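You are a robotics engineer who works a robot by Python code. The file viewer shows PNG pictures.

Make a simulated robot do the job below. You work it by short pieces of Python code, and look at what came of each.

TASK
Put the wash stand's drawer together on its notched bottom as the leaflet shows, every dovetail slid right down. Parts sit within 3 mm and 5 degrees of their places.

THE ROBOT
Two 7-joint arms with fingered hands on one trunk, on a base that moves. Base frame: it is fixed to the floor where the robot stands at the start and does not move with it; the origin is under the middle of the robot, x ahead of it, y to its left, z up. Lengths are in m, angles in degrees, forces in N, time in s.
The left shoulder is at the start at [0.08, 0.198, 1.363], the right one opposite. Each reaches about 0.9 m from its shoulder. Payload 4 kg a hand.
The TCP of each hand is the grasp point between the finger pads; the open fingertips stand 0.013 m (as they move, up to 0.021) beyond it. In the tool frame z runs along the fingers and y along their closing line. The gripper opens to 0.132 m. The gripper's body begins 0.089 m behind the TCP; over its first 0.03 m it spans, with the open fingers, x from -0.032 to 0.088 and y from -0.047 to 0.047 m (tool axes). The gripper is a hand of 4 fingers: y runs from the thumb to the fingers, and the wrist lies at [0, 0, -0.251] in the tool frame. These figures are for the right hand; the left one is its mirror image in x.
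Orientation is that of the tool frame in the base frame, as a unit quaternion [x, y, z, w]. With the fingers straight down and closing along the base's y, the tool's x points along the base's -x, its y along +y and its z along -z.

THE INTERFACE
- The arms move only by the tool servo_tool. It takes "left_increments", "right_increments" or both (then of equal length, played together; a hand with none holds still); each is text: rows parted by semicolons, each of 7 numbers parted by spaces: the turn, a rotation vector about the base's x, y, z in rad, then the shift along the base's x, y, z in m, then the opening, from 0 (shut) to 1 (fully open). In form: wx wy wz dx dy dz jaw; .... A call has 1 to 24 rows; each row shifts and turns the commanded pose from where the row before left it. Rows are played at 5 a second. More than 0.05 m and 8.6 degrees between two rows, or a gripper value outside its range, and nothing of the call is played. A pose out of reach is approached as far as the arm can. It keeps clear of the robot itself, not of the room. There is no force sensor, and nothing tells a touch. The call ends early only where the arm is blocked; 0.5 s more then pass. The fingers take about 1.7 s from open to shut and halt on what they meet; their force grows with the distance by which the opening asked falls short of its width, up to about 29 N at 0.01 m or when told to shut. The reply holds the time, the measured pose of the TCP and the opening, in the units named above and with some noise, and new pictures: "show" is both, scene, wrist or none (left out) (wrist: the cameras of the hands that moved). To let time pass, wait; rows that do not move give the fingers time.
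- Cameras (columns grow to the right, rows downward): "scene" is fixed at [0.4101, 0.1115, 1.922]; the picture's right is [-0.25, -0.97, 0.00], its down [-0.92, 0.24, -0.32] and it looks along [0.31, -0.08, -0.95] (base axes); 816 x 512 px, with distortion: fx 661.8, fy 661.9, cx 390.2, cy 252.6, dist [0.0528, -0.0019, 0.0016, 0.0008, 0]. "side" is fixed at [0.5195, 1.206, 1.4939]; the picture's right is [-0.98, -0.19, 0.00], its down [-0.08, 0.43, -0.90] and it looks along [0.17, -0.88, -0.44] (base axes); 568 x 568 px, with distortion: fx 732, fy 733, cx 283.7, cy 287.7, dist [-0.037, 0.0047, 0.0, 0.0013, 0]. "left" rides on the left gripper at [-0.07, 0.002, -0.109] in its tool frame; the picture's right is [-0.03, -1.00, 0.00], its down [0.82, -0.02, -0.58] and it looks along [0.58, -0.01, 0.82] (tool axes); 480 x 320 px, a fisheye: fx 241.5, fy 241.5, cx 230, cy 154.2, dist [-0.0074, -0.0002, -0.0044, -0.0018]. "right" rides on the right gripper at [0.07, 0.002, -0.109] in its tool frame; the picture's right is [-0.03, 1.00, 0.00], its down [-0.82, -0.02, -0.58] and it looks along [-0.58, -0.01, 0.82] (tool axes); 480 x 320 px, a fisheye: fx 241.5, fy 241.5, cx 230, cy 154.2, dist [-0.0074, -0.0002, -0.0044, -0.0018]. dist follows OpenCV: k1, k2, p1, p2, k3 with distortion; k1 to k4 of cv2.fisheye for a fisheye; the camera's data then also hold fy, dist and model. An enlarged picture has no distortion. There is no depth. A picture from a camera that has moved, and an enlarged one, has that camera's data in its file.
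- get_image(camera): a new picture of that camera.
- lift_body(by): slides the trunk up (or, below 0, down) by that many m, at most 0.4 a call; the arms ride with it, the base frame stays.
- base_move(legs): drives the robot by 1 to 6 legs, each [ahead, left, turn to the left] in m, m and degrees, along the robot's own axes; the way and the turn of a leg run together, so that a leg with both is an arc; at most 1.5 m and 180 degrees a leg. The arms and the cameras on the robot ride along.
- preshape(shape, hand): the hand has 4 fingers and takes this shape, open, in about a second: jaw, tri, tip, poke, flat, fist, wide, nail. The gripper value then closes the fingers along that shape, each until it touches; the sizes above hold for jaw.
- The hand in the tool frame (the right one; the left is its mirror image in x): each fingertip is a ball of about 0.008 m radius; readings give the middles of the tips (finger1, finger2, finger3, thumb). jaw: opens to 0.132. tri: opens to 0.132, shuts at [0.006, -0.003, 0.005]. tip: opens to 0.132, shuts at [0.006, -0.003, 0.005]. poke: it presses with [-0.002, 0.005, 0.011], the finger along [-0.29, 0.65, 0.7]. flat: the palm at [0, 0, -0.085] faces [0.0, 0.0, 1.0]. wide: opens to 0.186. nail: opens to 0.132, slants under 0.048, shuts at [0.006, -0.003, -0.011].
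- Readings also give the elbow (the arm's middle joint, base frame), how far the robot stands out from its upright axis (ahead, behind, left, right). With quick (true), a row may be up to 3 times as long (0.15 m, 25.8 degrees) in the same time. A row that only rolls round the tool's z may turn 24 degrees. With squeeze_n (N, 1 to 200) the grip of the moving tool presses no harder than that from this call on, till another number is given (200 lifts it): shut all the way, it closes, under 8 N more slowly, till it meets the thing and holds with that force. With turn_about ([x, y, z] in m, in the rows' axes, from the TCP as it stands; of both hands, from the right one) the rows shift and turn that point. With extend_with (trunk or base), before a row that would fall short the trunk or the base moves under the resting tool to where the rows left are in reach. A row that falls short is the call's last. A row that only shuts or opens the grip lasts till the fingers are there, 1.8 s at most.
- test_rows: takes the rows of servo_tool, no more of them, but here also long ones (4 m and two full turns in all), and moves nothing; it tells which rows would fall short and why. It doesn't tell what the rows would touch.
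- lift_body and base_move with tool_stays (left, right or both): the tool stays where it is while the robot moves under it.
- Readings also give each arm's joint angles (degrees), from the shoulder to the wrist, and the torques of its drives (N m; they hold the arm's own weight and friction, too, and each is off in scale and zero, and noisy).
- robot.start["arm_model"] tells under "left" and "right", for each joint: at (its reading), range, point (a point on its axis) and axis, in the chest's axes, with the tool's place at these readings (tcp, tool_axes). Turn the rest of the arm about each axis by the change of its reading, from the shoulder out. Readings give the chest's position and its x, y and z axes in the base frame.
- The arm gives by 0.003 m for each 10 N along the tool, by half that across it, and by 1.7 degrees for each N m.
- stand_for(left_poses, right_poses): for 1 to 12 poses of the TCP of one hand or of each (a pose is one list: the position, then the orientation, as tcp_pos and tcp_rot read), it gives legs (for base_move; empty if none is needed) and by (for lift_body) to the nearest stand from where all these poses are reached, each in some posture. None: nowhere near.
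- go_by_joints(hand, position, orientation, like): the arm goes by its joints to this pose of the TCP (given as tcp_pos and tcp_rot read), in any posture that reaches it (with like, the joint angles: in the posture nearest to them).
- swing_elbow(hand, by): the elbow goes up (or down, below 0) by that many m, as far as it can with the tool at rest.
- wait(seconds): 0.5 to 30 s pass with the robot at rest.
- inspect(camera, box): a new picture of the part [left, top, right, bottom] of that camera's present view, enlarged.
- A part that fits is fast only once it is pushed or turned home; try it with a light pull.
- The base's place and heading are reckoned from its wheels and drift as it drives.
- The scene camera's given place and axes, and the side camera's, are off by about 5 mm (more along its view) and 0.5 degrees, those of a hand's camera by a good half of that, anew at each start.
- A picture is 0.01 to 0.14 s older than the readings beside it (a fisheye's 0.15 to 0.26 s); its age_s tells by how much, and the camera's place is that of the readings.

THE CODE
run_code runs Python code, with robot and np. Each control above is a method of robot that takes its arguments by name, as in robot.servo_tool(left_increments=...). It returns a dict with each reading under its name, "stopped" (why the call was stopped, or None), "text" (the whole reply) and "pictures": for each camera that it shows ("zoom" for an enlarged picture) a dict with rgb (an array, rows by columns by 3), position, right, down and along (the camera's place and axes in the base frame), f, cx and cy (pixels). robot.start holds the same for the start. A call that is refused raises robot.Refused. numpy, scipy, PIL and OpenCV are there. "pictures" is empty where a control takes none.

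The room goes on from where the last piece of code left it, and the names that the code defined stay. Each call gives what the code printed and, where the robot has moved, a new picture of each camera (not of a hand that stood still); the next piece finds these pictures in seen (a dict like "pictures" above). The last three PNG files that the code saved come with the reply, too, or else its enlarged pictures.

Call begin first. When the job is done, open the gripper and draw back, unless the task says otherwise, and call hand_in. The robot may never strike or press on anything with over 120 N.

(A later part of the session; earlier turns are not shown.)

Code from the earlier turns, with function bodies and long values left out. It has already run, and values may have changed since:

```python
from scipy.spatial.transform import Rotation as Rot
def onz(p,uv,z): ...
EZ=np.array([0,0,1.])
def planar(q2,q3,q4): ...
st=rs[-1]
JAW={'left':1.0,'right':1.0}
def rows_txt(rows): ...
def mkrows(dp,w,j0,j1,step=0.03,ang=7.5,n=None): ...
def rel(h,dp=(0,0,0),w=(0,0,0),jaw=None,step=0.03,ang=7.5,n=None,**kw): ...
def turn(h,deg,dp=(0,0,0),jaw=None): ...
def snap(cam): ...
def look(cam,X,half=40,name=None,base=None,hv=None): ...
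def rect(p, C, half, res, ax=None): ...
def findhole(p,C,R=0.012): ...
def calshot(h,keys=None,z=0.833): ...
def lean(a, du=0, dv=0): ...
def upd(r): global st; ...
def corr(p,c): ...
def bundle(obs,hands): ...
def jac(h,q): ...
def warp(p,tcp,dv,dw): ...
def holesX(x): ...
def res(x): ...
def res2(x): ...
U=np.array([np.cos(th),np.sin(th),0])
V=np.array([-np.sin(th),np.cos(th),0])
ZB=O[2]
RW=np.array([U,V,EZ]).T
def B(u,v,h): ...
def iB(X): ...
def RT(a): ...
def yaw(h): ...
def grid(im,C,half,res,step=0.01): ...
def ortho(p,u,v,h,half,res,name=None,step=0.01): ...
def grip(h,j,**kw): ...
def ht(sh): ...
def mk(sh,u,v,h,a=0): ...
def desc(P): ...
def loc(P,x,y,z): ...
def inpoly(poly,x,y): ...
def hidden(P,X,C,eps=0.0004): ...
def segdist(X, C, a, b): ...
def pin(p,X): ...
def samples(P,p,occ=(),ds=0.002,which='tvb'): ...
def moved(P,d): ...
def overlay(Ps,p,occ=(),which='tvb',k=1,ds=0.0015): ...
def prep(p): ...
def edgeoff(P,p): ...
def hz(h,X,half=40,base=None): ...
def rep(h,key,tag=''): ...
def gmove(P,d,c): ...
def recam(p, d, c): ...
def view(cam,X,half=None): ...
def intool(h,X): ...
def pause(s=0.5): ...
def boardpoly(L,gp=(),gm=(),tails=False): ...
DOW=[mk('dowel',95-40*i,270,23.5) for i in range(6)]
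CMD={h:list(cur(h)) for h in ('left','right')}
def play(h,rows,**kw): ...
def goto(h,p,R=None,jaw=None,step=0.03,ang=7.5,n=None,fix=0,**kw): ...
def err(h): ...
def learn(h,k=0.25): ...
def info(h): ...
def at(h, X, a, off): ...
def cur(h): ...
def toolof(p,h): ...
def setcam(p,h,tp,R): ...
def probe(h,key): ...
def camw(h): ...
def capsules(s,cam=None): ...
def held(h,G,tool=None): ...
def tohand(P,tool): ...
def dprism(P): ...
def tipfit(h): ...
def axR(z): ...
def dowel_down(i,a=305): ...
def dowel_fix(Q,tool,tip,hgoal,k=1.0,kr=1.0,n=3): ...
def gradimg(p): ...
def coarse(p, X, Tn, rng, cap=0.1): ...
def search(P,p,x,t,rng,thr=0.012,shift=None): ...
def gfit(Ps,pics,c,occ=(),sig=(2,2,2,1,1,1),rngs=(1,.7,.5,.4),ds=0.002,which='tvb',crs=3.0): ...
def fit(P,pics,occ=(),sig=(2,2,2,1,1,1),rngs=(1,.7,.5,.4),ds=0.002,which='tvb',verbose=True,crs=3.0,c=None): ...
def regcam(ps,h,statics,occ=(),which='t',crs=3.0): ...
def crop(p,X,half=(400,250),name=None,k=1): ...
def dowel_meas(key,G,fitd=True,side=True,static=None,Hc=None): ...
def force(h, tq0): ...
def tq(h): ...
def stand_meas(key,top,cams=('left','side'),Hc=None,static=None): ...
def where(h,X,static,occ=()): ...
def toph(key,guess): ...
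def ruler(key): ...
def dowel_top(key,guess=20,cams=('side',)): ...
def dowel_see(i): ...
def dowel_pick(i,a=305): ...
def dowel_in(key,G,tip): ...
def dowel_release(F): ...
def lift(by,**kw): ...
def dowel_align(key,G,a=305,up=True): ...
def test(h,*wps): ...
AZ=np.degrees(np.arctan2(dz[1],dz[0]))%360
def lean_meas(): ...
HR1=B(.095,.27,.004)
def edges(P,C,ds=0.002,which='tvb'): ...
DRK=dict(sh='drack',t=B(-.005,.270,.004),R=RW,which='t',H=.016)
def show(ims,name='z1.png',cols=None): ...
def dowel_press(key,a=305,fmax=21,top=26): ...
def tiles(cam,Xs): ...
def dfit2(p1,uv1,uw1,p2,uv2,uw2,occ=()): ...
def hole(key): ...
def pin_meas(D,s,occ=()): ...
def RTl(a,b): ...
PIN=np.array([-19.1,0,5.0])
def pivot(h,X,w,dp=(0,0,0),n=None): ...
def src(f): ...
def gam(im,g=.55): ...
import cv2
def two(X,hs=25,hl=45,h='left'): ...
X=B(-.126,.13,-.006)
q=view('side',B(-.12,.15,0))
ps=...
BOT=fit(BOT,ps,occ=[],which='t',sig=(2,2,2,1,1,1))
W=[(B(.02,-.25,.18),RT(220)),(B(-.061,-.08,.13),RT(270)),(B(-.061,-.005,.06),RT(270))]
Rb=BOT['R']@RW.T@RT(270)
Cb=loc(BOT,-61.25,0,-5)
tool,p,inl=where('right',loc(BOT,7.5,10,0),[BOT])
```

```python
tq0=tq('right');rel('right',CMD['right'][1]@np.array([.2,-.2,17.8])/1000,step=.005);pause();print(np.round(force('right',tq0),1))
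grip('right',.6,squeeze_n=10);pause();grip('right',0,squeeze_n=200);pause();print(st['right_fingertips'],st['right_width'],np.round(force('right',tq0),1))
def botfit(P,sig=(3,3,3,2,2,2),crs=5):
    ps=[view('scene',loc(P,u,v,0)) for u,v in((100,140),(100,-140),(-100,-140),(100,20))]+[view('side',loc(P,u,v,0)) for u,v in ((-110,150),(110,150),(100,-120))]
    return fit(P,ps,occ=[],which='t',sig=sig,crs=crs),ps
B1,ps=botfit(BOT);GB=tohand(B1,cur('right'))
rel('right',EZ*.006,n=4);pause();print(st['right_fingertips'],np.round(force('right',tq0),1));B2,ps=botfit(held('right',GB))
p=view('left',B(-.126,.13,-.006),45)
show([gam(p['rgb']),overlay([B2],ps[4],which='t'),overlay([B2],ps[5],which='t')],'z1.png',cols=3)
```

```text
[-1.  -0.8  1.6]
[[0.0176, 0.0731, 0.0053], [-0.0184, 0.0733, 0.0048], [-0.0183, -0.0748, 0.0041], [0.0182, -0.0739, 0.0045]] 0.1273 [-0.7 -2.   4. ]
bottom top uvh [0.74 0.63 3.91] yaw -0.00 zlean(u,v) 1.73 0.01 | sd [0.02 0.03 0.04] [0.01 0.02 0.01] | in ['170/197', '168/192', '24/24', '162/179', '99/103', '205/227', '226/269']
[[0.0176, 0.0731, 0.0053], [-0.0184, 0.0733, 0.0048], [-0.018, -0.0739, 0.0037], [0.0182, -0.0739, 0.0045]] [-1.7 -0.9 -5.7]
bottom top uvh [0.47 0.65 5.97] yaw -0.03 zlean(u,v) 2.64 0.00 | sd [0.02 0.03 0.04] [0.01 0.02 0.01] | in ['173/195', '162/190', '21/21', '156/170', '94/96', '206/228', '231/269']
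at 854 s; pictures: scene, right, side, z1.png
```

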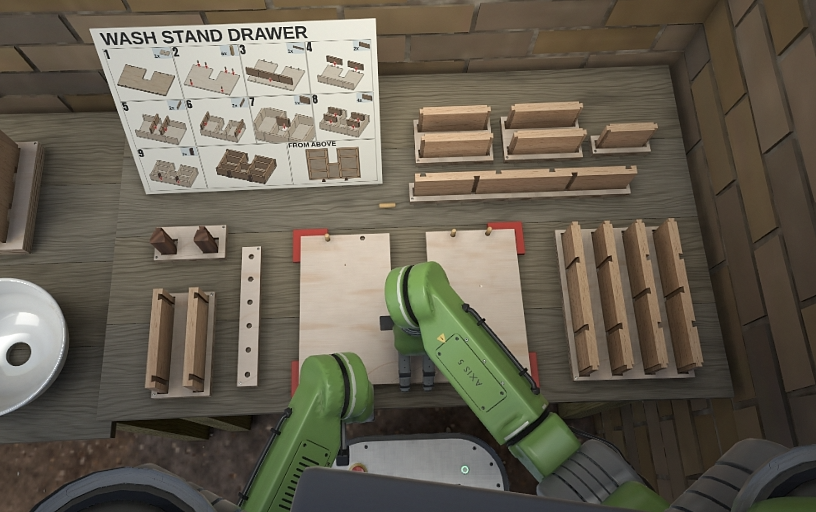

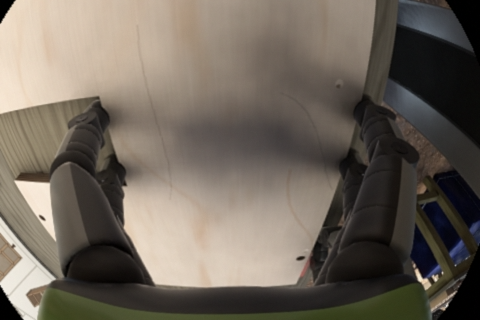

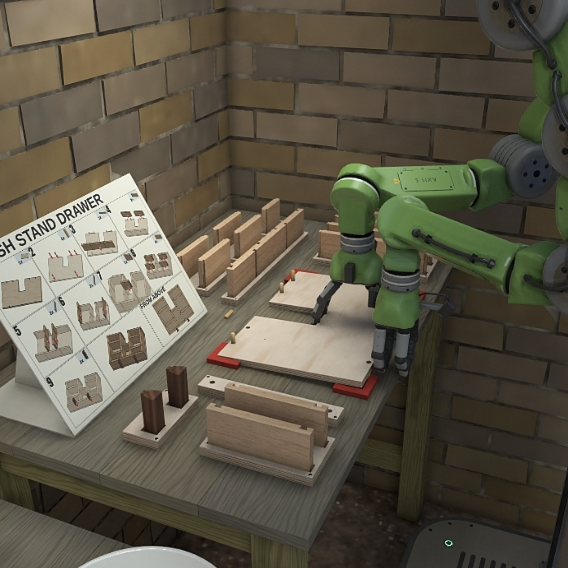

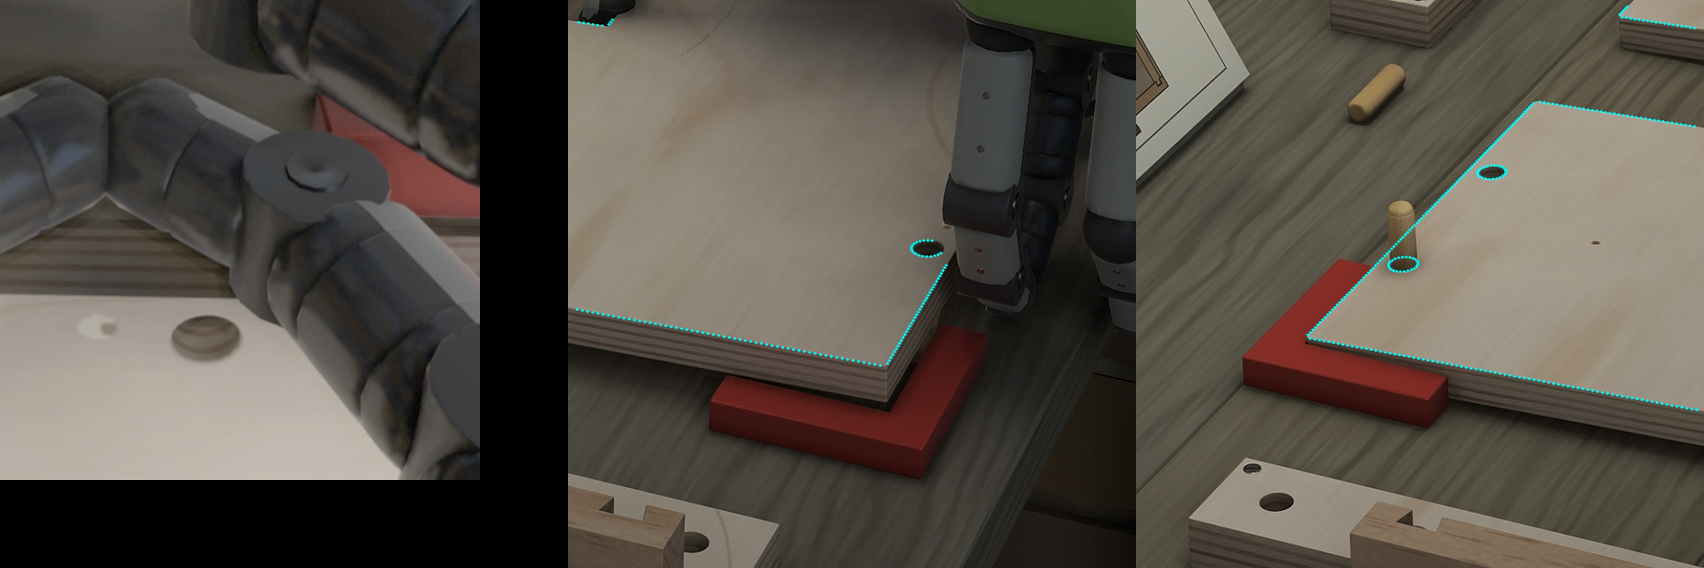

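```python
for k in range(3):
    rel('right',EZ*.005,-V*np.radians(.9),n=4);pause();print(st['right_fingertips'],np.round(force('right',tq0),1));B2,ps=botfit(held('right',tohand(B2,last_t)) if k else gmove(B2,np.r_[0,0,.005,0,0,0],B2['t']));last_t=cur('right')
    print('   in hand',np.round(tohand(B2,last_t)['t']*1000,1),np.round(GB['t']*1000,1))
p=view('left',B(-.126,.13,-.006),45)
show([gam(p['rgb']),overlay([B2],ps[4],which='t'),overlay([B2],ps[5],which='t')],'z1.png',cols=3)
```

```text
[[0.0176, 0.0731, 0.0053], [-0.0184, 0.0733, 0.0048], [-0.018, -0.0739, 0.0037], [0.0182, -0.0739, 0.0045]] [-1.6 -1.1 -6.3]
bottom top uvh [ 0.55  0.9  11.  ] yaw -0.17 zlean(u,v) 1.98 0.17 | sd [0.02 0.03 0.04] [0.01 0.02 0.01] | in ['177/197', '163/193', '22/22', '162/178', '88/92', '205/227', '225/268']
   in hand [ -0.1 -62.3   1.4] [ -0.  -62.1   0.5]
[[0.0176, 0.0731, 0.0053], [-0.0184, 0.0733, 0.0048], [-0.018, -0.0739, 0.0037], [0.0182, -0.0739, 0.0045]] [-1.5 -0.8 -5.8]
bottom top uvh [ 0.84  0.89 16.81] yaw -0.15 zlean(u,v) 0.87 -0.10 | sd [0.02 0.03 0.04] [0.01 0.02 0.01] | in ['187/202', '166/195', '22/23', '162/176', '83/85', '207/230', '228/267']
   in hand [ -1.1 -63.1   1.5] [ -0.  -62.1   0.5]
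[[0.0176, 0.0731, 0.0053], [-0.0184, 0.0733, 0.0048], [-0.018, -0.0739, 0.0037], [0.0182, -0.0739, 0.0045]] [-1.4 -1.4 -5. ]
bottom top uvh [ 0.32  1.23 25.11] yaw -0.17 zlean(u,v) -0.61 -0.24 | sd [0.02 0.03 0.04] [0.01 0.02 0.01] | in ['189/204', '168/197', '25/25', '170/183', '74/81', '205/229', '222/272']
   in hand [ -1.1 -61.5   1.7] [ -0.  -62.1   0.5]
at 860 s; pictures: scene, right, side, z1.png
```

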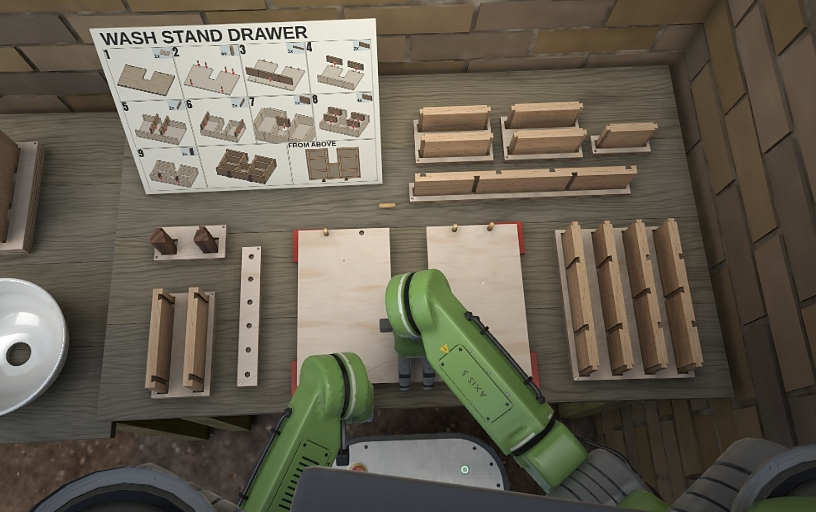

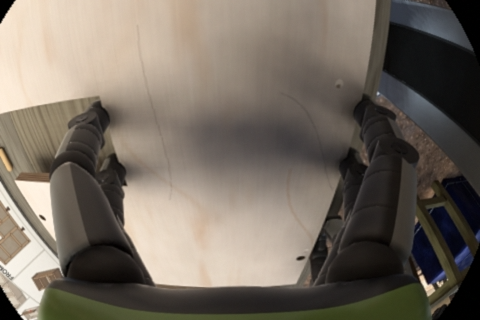

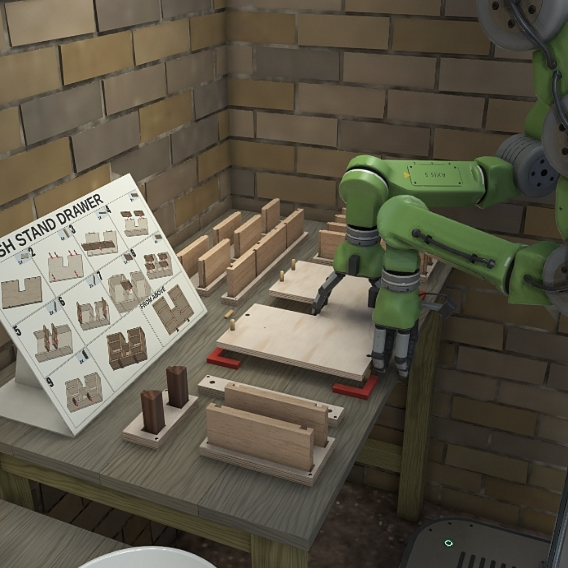

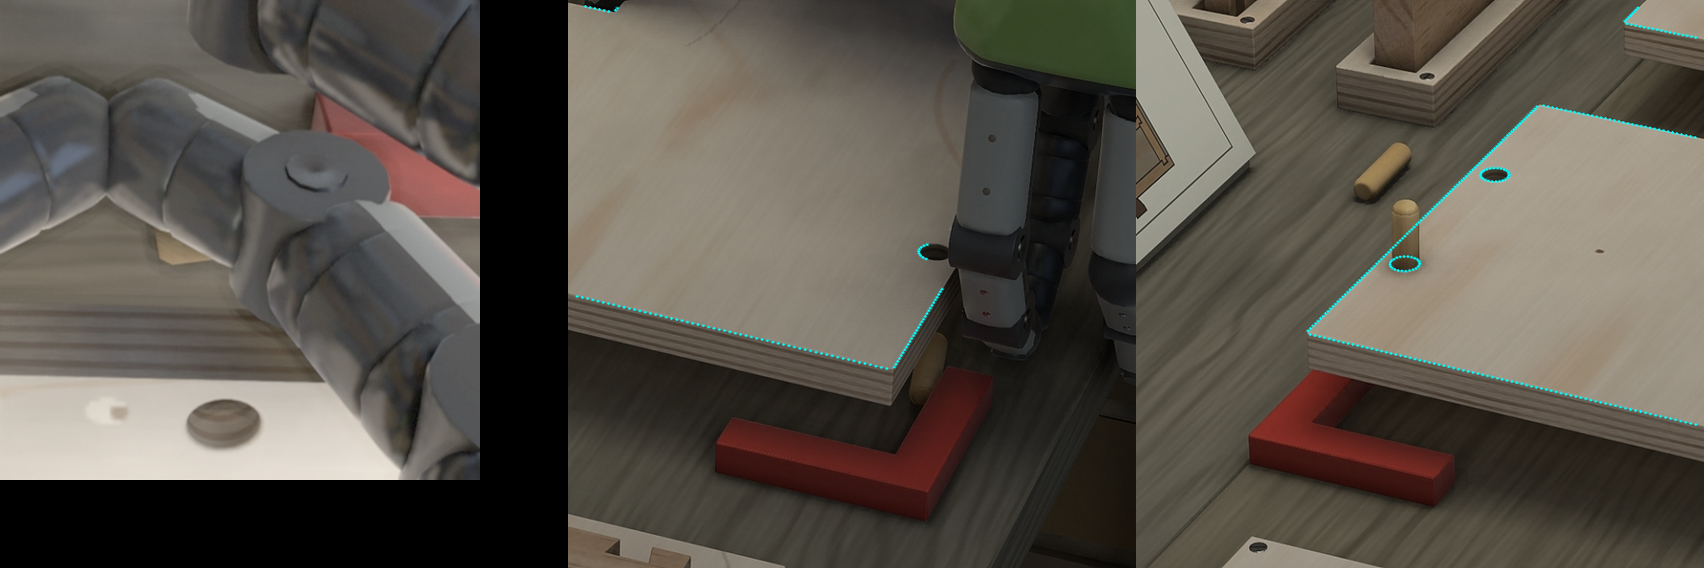

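```python
GB=tohand(B2,cur('right'));RB0=[CMD['right'][0].copy(),CMD['right'][1].copy()]
rel('right',U*.02+EZ*.005,step=.006);rel('right',U*.03+EZ*.07,step=.012);rel('right',-V*.17+U*.01,step=.02);pause();info('right')
goto('left',B(-.1615,.108,.05),step=.012);goto('left',B(-.12,.12,.07),jaw=.5);pause()
X=B(-.122,.133,-.008)
p1=view('side',X,25);p2=view('left',X,30);p3=view('scene',X,30)
show([gam(p1['rgb']),gam(p2['rgb']),gam(p3['rgb'])],'z1.png',cols=3)
```

```text
right uvh [  -1.6 -170.5  101.1] yaw 270.22 lean 0.98 -0.05 err [-0.8 -0.9  0.7] [-0.05  0.15  0.2 ] w 0.1267 q [-5.6, -31.1, 55.4, 80.7, 132.2, 130.9, -42.2] chest 1.4215
at 869 s; pictures: scene, right, left, side, z1.png
```

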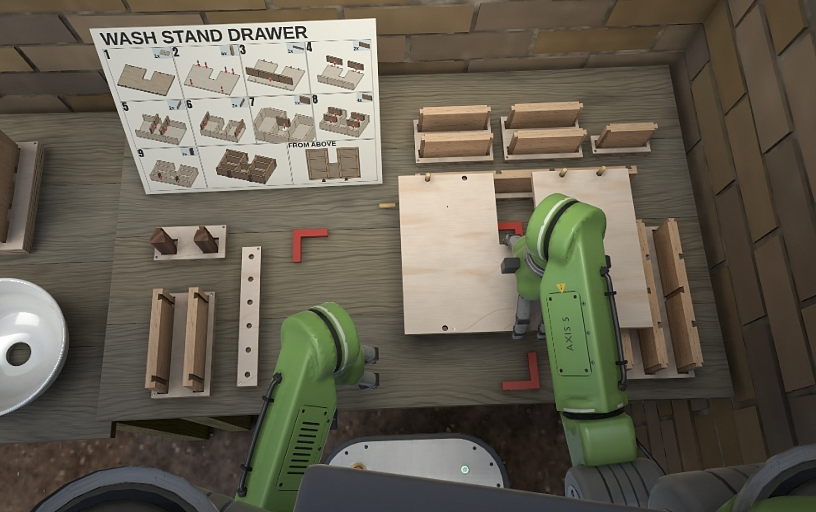

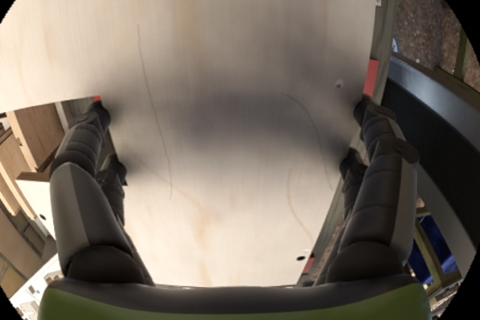

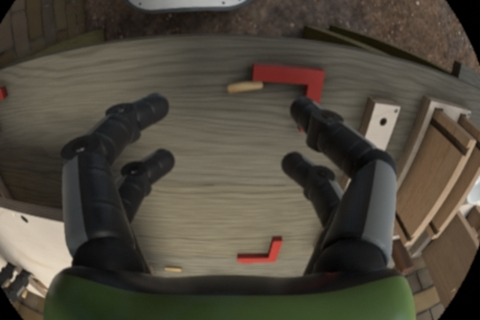

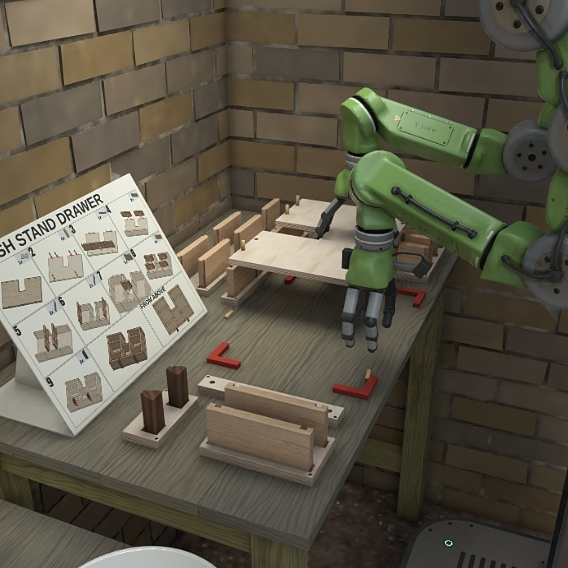

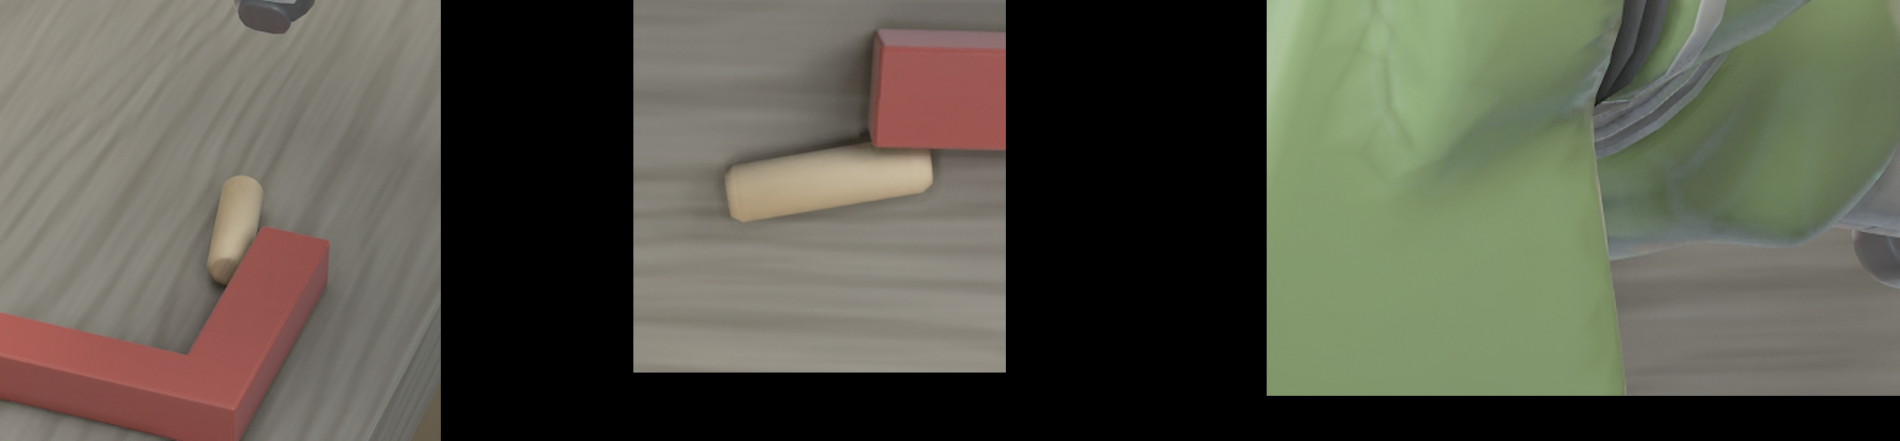

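```python
D=dfit2(p1,(313,242),(286,346),p2,(131.6,250.3),(383,215.5))
show([overlay([D],p1),overlay([D],p2)],'z1.png',cols=2)
ax=-D['R'][:,2]@RW;aD=np.degrees(np.arctan2(ax[1],ax[0]));print(aD,PIN,HR1,iB(HR1) if np.ndim(HR1)==1 else '',AZ,desc(DRK))
C=loc(D,0,0,-8)
test('left',(B(-.12,.14,.07),RT(45)),at('left',C+[0,0,.05],aD,PIN),at('left',C,aD,PIN))
print([ (k,desc(v)) for k,v in enumerate(DOW)] if isinstance(DOW,list) else {k:desc(v) for k,v in DOW.items()})
```

```text
ends [-121.2004  119.5254   -8.7208] [-126.9932  148.8739   -6.4608] axis [ 0.1931 -0.9783 -0.0753] ['73/106', '44/112']
101.1654080085816 [-19.1   0.    5. ] [0.8181 0.2513 0.8347] [0.095 0.27  0.004] 334.03055972040585 top uvh [ -5. 270.   4.] yaw 0.00 zlean(u,v) 0.00 0.00
test left [-126.  146.   -3.] every row is in reach
[(0, 'top uvh [ 95.17 269.76  23.37] yaw -0.00 zlean(u,v) 0.30 0.87'), (1, 'top uvh [ 55.  270.   23.5] yaw 0.00 zlean(u,v) 0.00 0.00'), (2, 'top uvh [ 15.  270.   23.5] yaw 0.00 zlean(u,v) 0.00 0.00'), (3, 'top uvh [-25.  270.   23.5] yaw 0.00 zlean(u,v) 0.00 0.00'), (4, 'top uvh [-65.  270.   23.5] yaw 0.00 zlean(u,v) 0.00 0.00'), (5, 'top uvh [-105.   270.    23.5] yaw 0.00 zlean(u,v) 0.00 0.00')]
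at 869 s; pictures: scene, side, z1.png
```

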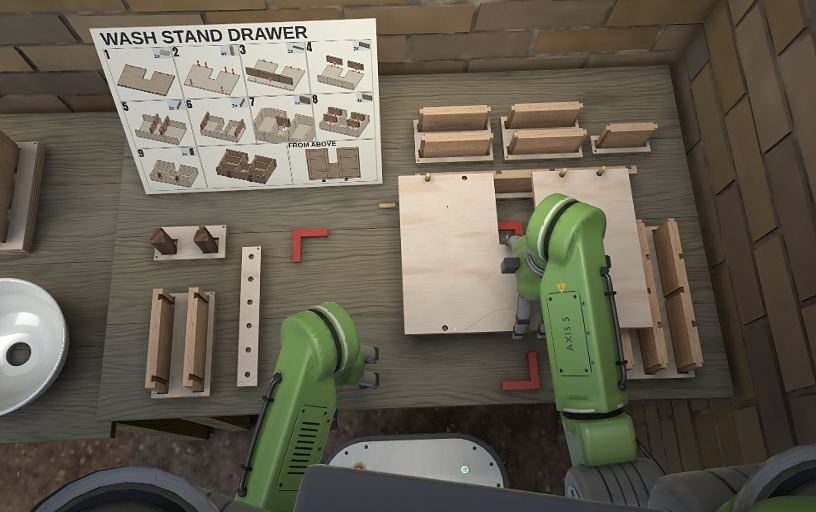

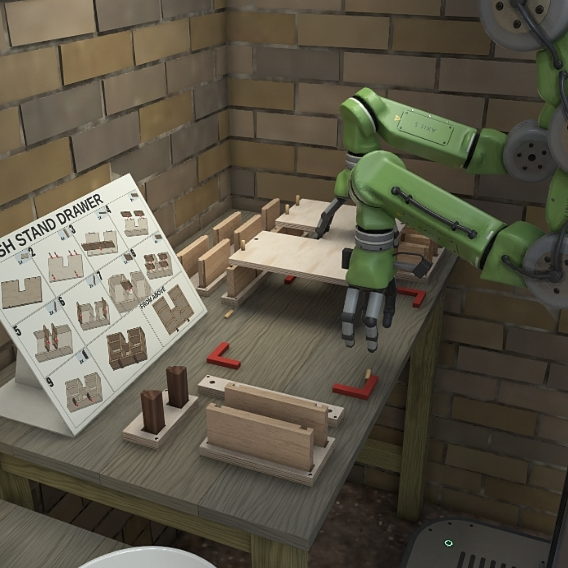

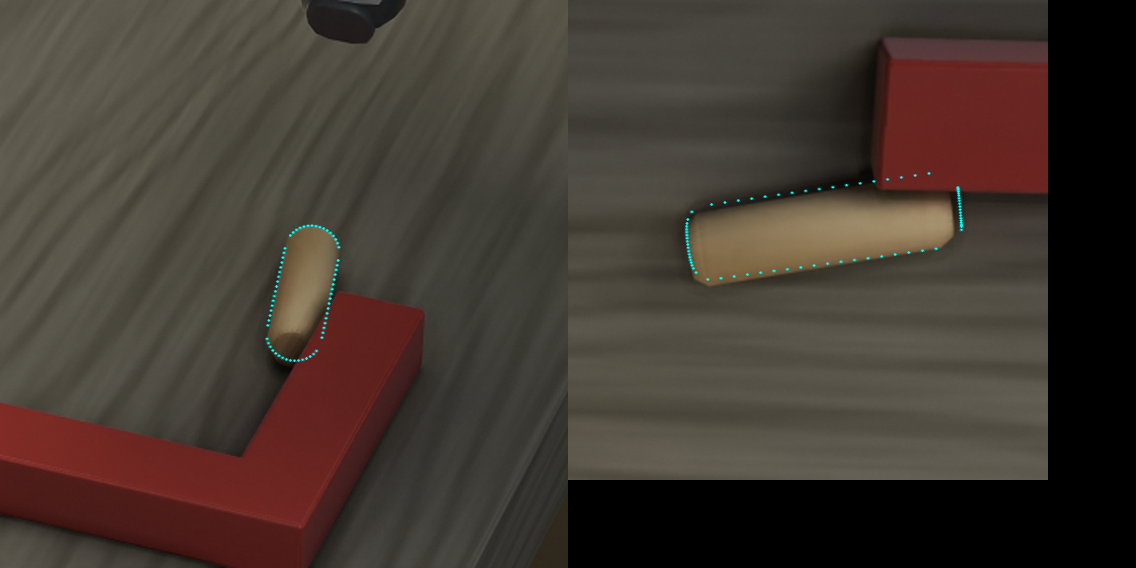

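```python
def flatdowel(p,uv,uw,z):
    X1=onz(p,uv,z);X2=onz(p,uw,z);zz=(X1-X2)/np.linalg.norm(X1-X2);m=(X1+X2)/2
    print('len',np.linalg.norm(X1-X2)*1000)
    return dict(sh='dowel',t=m+zz*.015,R=axR2(zz))
def axR2(z):
    x=EZ-z*(EZ@z);x/=np.linalg.norm(x);return np.array([x,np.cross(z,x),z]).T
D=flatdowel(p2,(131.6,250.3),(383,215.5),ZB-.0077);D=fit(D,[p1,p2],sig=(1,1,.1,.1,.1,3),crs=1,verbose=False);print(iB(D['t'])*1000,iB(loc(D,0,0,-30))*1000,D['inl'])
PINN=np.array([17.6,0,-7.]);ax=-D['R'][:,2]@RW;aD=np.degrees(np.arctan2(ax[1],ax[0]));C=loc(D,0,0,-7.5);print(aD)
upd(robot.preshape(shape='nail',hand='left'));JAW['left']=1.0;grip('left',.14)
goto('left',B(-.11,.15,.08),RT(45));goto('left',*at('left',C+[0,0,.06],aD,PINN));goto('left',*at('left',C+[0,0,.03],aD,PINN),step=.01);pause();learn('left');goto('left',*at('left',C+[0,0,.022],aD,PINN),step=.005);pause();info('left');print(st['left_fingertips'])
def pm(D,C,PIN_,h='left',side=True):
    p=view(h,C,45);(p,),d,inl=regcam([p],h,[D],which='tvb');tool=toolof(p,h);e=(C-tool[0])@tool[1]*1000-PIN_;print(inl,'target-pinch',np.round(e,2),'reg',np.round(d[:3]*1000,1))
    ims=[overlay([D],p)]
    if side: ims.append(overlay([D],crop(view('side',C),C+[0,0,.01],(120,120),k=2)))
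    return e,ims
e,ims=pm(D,C,PINN);show(ims,'z1.png',cols=2)
```

```text
len 28.03740814360282
[-120.7802  119.4911   -7.6821] [-126.6753  148.9063   -7.68  ] ['34/106', '91/112']
101.33240467778404
left uvh [-119.4  110.     7.8] yaw 101.10 lean -0.28 -0.23 err [-0.6  0.4  0.5] [-0.23  0.28 -0.23] w 0.0177 q [-21.5, -24.9, 7.3, 114.1, 139.9, 119.2, 172.1] chest 1.4167
[[-0.0173, 0.0173, -0.0108], [0.018, 0.0172, -0.0113], [0.0169, -0.0165, -0.0109], [-0.0189, -0.0172, -0.011]]
['90/109'] target-pinch [-1.34 -0.69 23.52] reg [-0.8  0.3 -0.2]
at 881 s; pictures: scene, left, side, z1.png
```

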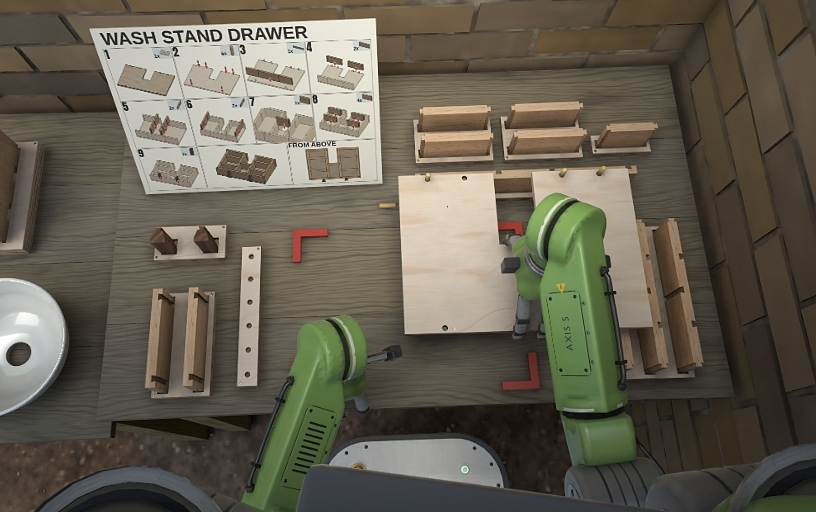

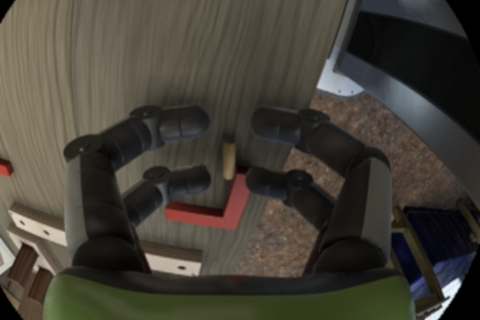

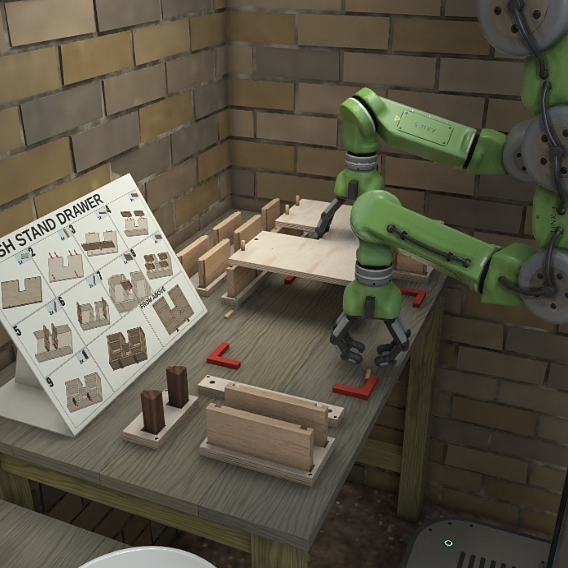

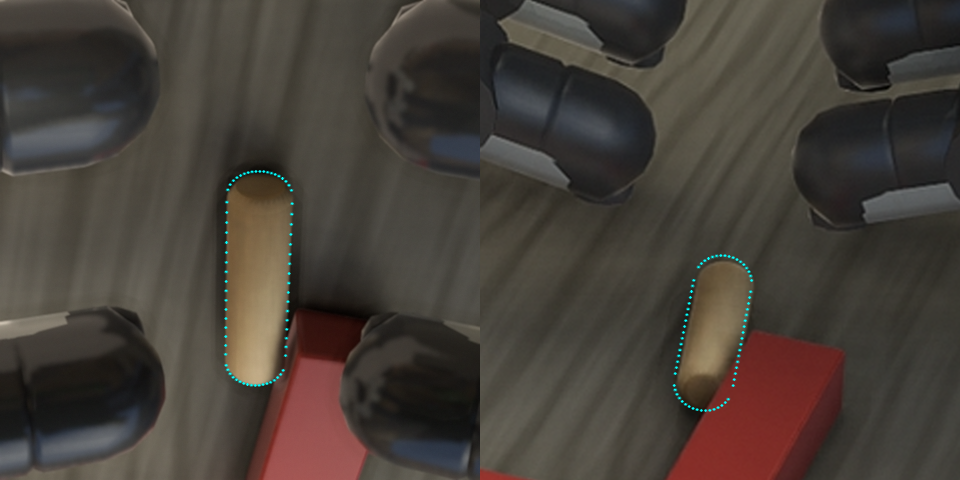

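```python
R=CMD['left'][1];rel('left',R@np.array([e[0],e[1],e[2]-9])/1000,step=.005);pause();tq0=tq('left');e,ims=pm(D,C,PINN)
rel('left',R@np.array([e[0]*.7,e[1]*.7,e[2]-3])/1000,n=3);pause();print(np.round(force('left',tq0),1),iB(CMD['left'][0]))
for k in range(5):
    rel('left',-EZ*.0012,n=1);pause();F=force('left',tq0);print(np.round(F,1),np.round(iB(CMD['left'][0])*1000,1))
    if F[2]>3.5: break
e,i2=pm(D,C,PINN);info('left');show(ims+i2,'z1.png',cols=4)
```

```text
! left hand out of reach, approached as far as the arm can: row 2 (row 2: joint 7 at its end (1 is at the shoulder); short by 0.004 m and 0.0 degrees)
['101/109'] target-pinch [-0.45 -1.14 18.56] reg [-0.7  0.4 -0.1]
  ! left hand out of reach, approached as far as the arm can: row 2 (row 2: joint 7 at its end (1 is at the shoulder); short by 0.005 m and 0.0 degrees)
[-0.3  0.2  0.7] [-0.1182  0.1104 -0.0031]
[ 0.3 -0.1 -0.4] [-118.2  110.4   -4.3]
[ 0.2 -0.1 -0.2] [-118.2  110.4   -5.5]
[ 0.2 -0.2 -0.2] [-118.2  110.4   -6.7]
[-0.   0.   0.3] [-118.2  110.4   -7.9]
[ 0.1 -0.4 -0.2] [-118.2  110.4   -9.1]
['89/109'] target-pinch [-1.41 -1.21  4.83] reg [-0.9  0.6 -0.3]
left uvh [-118.4  110.5   -9.9] yaw 101.10 lean -0.28 -0.23 err [-0.2  0.1 -0.8] [0. 0. 0.] w 0.0177 q [-21.5, -23.9, 5.7, 113.4, 141.0, 117.1, 173.2] chest 1.4053
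at 888 s; pictures: scene, left, side, z1.png
```

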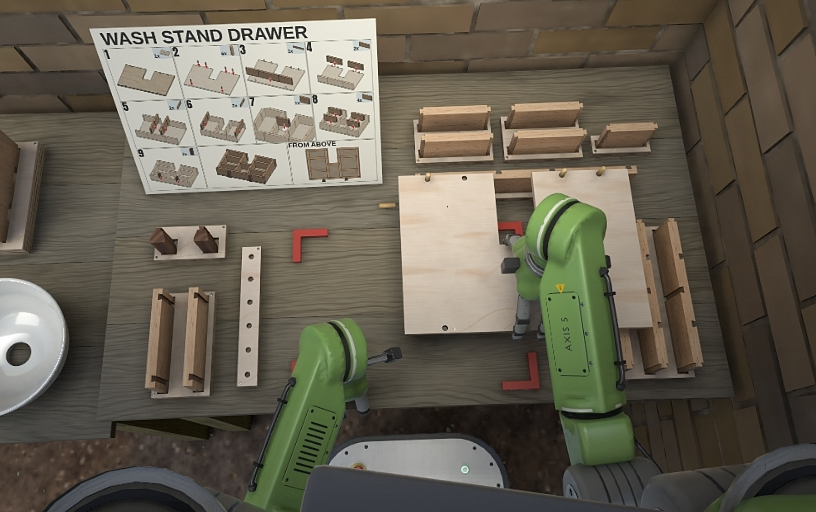

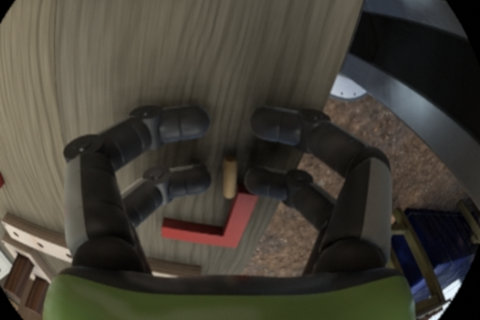

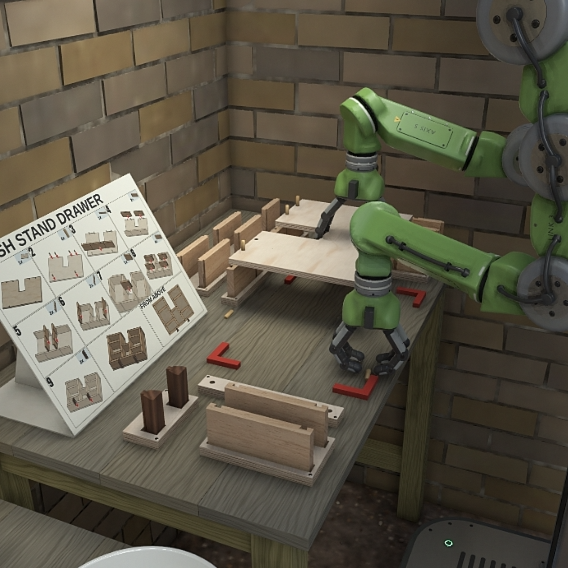

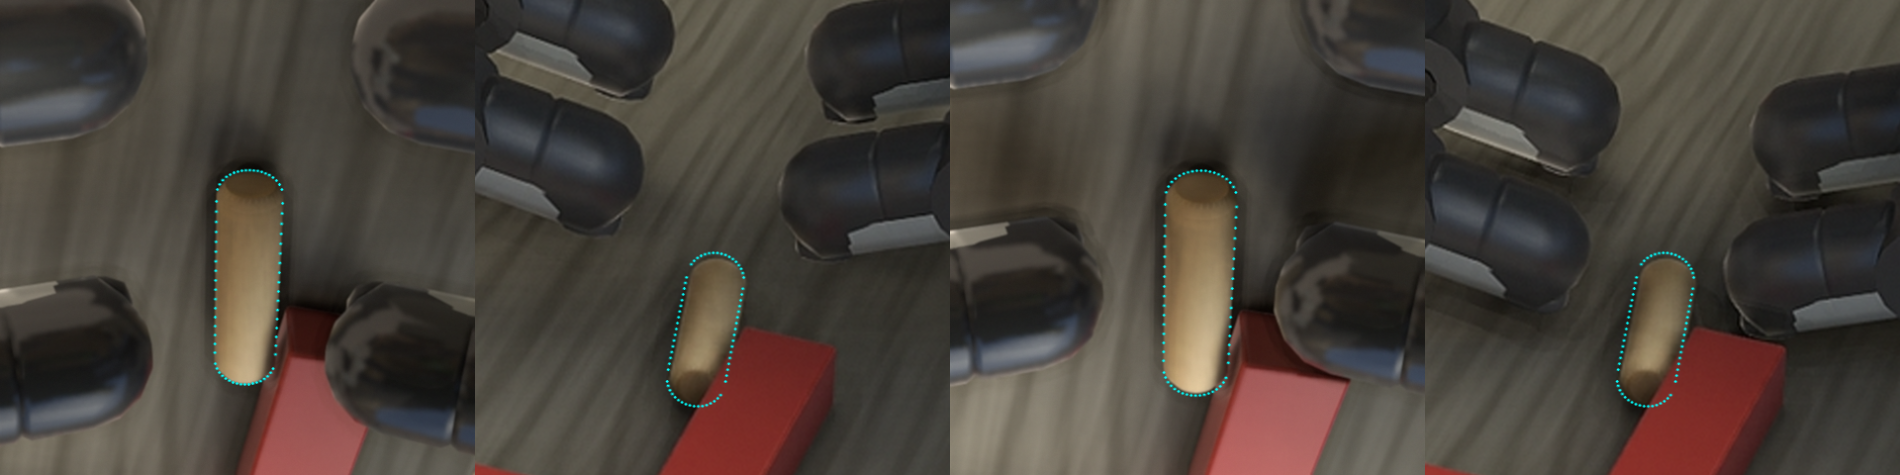

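```python
info('right')
R=CMD['left'][1];Pp=CMD['left'][0]+R@PINN/1000
pivot('left',Pp,-EZ*np.radians(4),R@np.array([e[0],e[1],0])/1000,n=3);pause();tq0=tq('left');e,ims=pm(D,C,PINN);info('left')
rel('left',CMD['left'][1]@np.array([e[0]*.7,e[1]*.7,e[2]-1.5])/1000,n=3);pause();print(np.round(force('left',tq0),1),iB(CMD['left'][0]))
for k in range(5):
    rel('left',-EZ*.0012,n=1);pause();F=force('left',tq0);print(np.round(F,1),np.round(iB(CMD['left'][0])*1000,1))
    if F[2]>3.5: break
e,i2=pm(D,C,PINN);info('left');show(ims+i2,'z1.png',cols=4)
```

```text
right uvh [  -1.5 -170.5  101. ] yaw 270.22 lean 0.98 -0.05 err [-0.7 -0.9  0.6] [-0.05  0.15  0.2 ] w 0.1271 q [-5.6, -33.0, 59.7, 79.6, 130.6, 133.3, -43.9] chest 1.4053
['90/109'] target-pinch [0.27 0.22 4.81] reg [ 0.  -0.3 -0.9]
left uvh [-120.5  109.2   -9.3] yaw 97.13 lean -0.54 -0.18 err [-0.2  0.6 -0.2] [0.03 0.25 0.03] w 0.0177 q [-22.1, -24.1, 6.0, 113.3, 140.9, 117.4, 169.9] chest 1.4053
[ 0.4 -0.3 -0.2] [-0.1202  0.1088 -0.0124]
[ 0.3 -0.2 -0.3] [-120.2  108.8  -13.6]
[-0.  -0.3  3. ] [-120.2  108.8  -14.8]
[-0.4  0.8  4.4] [-120.2  108.8  -16. ]
['92/109'] target-pinch [-0.21 -0.98  0.51] reg [-1.  -0.4 -0.9]
left uvh [-119.8  108.4  -14.3] yaw 97.29 lean -0.39 -0.15 err [ 0.4 -0.4  1.7] [0.06 0.09 0.19] w 0.0185 q [-21.8, -23.7, 5.5, 112.5, 141.6, 116.0, 170.3] chest 1.4064
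at 893 s; pictures: scene, left, side, z1.png
```

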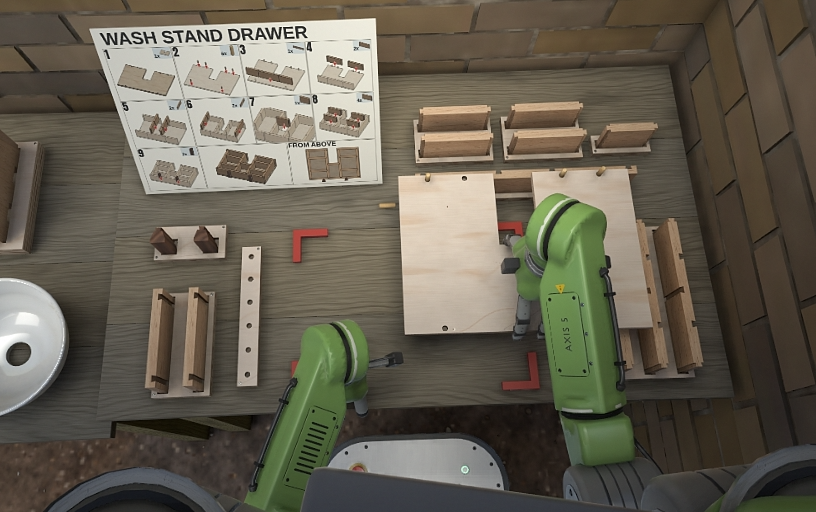

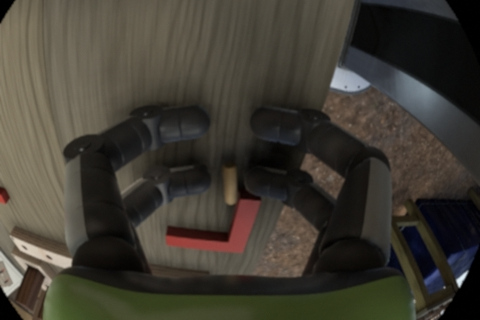

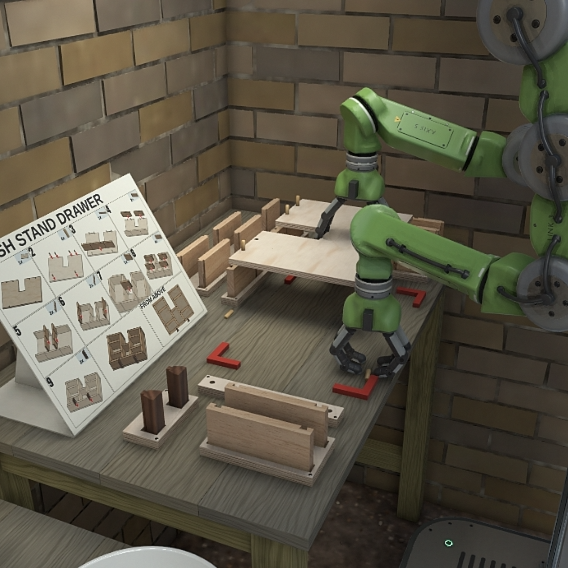

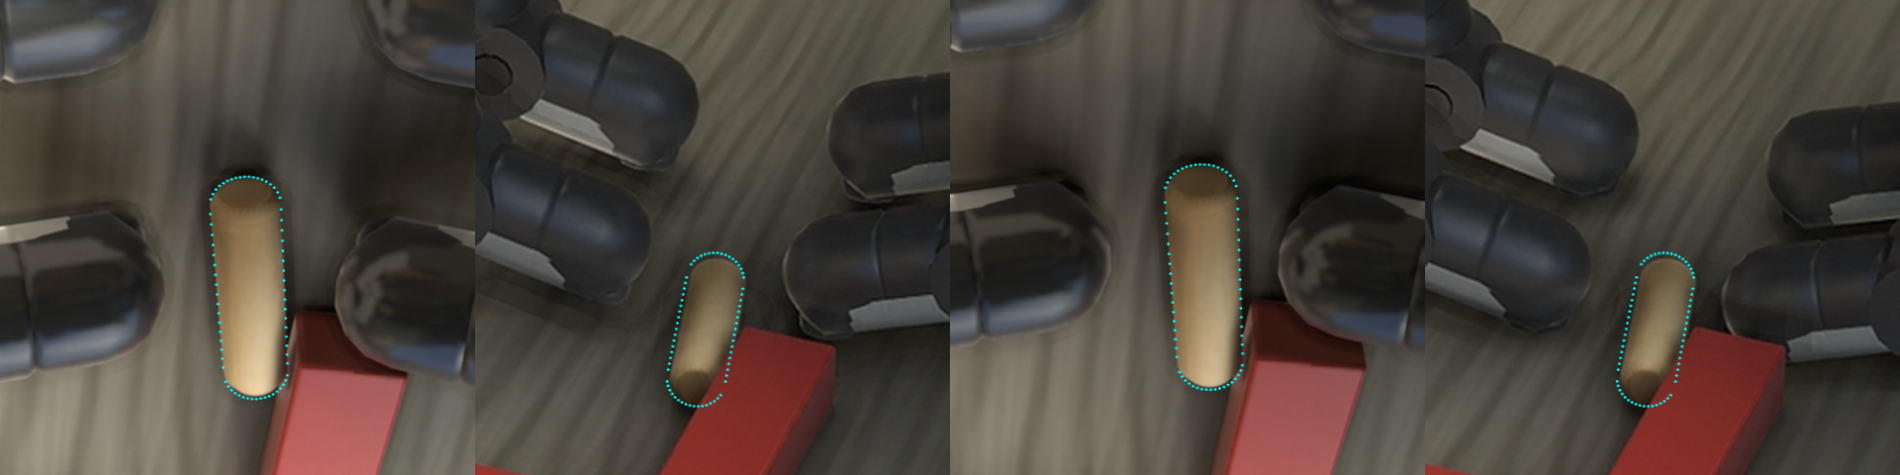

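```python
grip('left',0,squeeze_n=5);pause();print(st['left_fingertips'])
rel('left',EZ*.024,step=.008);pause();print(st['left_fingertips'])
GDl=tohand(D,(cur('left')[0]-EZ*.0225,cur('left')[1]));Q=held('left',GDl)
p=view('left',loc(Q,0,0,-12),40);q=view('side',loc(Q,0,0,-12),25)
Q=fit(Q,[p,q],sig=(2,2,2,8,8,8),crs=2,c=loc(Q,0,0,-8));GDl=tohand(Q,toolof(p,'left'));print(GDl['t']*1000,GDl['R'][:,2])
show([overlay([Q],p),overlay([Q],q)],'z1.png',cols=2)
```

```text
[[-0.0181, 0.0063, -0.0113], [0.0181, 0.0104, -0.0112], [0.0177, -0.0097, -0.0115], [-0.0187, -0.0062, -0.0103]]
[[-0.0172, 0.0045, -0.0111], [0.0181, 0.0104, -0.0112], [0.0181, -0.0094, -0.0115], [-0.0188, -0.0065, -0.0123]]
dowel top uvh [-120.7   119.41   13.22] yaw 134.33 zlean(u,v) 6.70 -56.88 | sd [0.13 0.12 0.2 ] [1.41 7.86 0.54] | in ['29/48', '57/59']
[ 9.9565  0.0478 -6.5271] [-0.9996 -0.0097 -0.0263]
at 896 s; pictures: scene, left, side, z1.png
```

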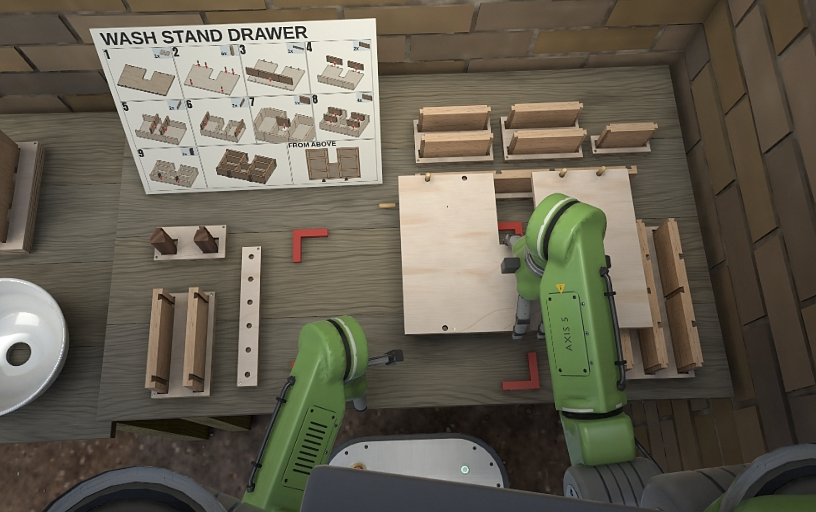

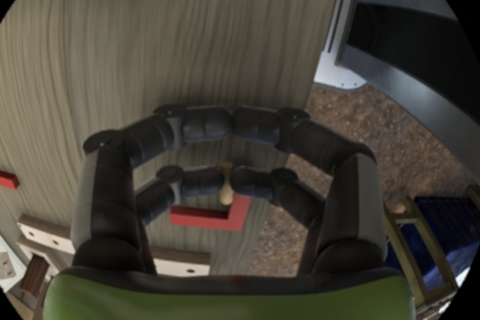

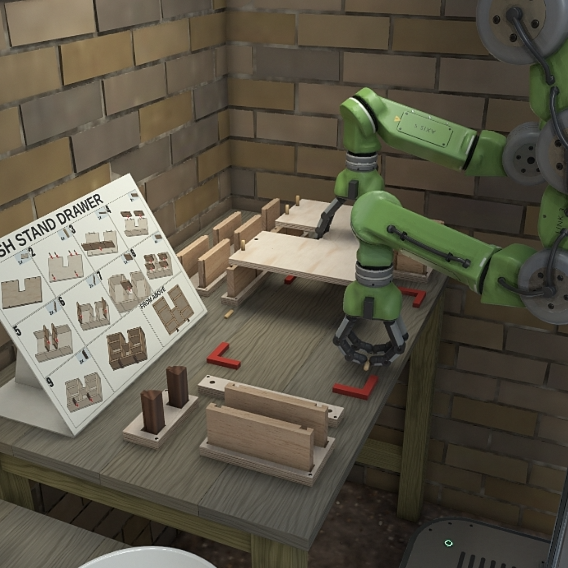

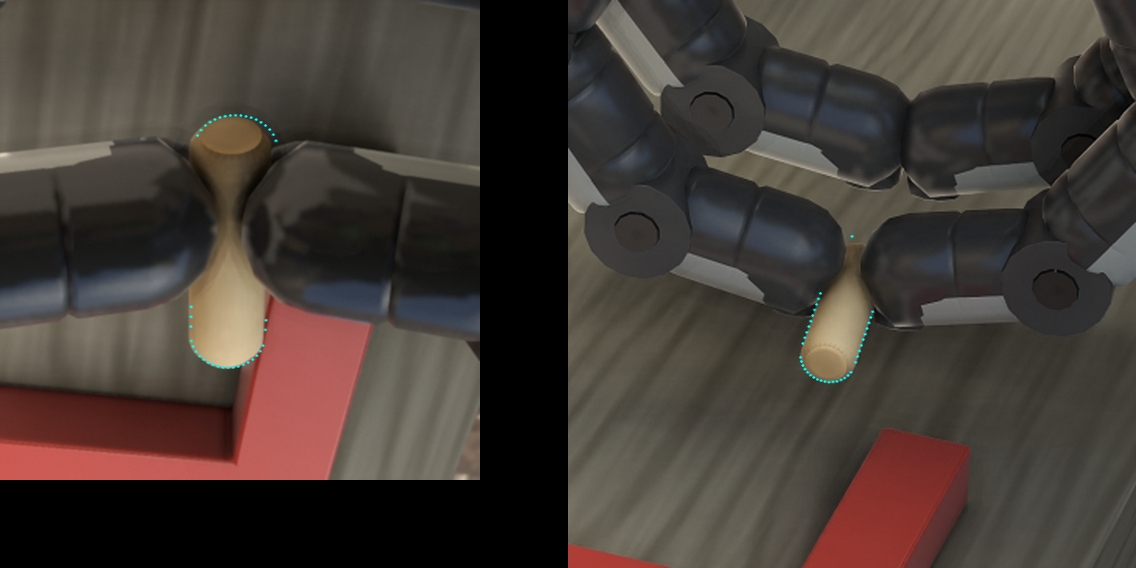

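```python
rel('left',EZ*.06,step=.012);goto('left',B(-.06,.22,.13),RT(45),step=.02,ang=5);goto('left',B(.0,.33,.14),RT(0),step=.02,ang=5)
goto('right',RB0[0]+EZ*.075+U*.02,RB0[1],step=.02);goto('right',RB0[0]+EZ*.02,RB0[1],step=.012);goto('right',RB0[0],RB0[1],step=.005);pause()
BOT0=mk('bottom',0,0,0);print(desc(BOT0))
def botfix(hgoal,k=1.0,n=3):
    global B2,GB,ps
    B2,ps=botfit(held('right',GB),crs=3);GB=tohand(B2,cur('right'))
    w=Rot.from_matrix(BOT0['R']@B2['R'].T).as_rotvec()*k;dp=(BOT0['t']-B2['t'])*k;dp[2]=ZB+hgoal/1000-B2['t'][2]
    pivot('right',B2['t'],w,dp,n=n);pause()
botfix(18);botfix(13);B2,ps=botfit(held('right',GB),crs=3)
show([overlay([B2],x,which='t') for x in ps],'z1.png',cols=4)
```

```text
! stopped in row 2 (left hand): the arm was blocked; the commanded pose is now the measured one
STOPPED: stopped in row 2 (left hand): the arm was blocked; the commanded pose is now the measured one
Traceback (most recent call last):
  File "code118", line 1, in <module>
    rel('left',EZ*.06,step=.012);goto('left',B(-.06,.22,.13),RT(45),step=.02,ang=5);goto('left',B(.0,.33,.14),RT(0),step=.02,ang=5)
                                                                                    ~~~~^^^^^^^^^^^^^^^^^^^^^^^^^^^^^^^^^^^^^^^^^^^
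  File "code31", line 18, in goto
    if r.get('bad') and not kw.get('ok'): raise Exception('fell short')
                                          ^^^^^^^^^^^^^^^^^^^^^^^^^^^^^
Exception: fell short
at 902 s; pictures: scene, left, side
```

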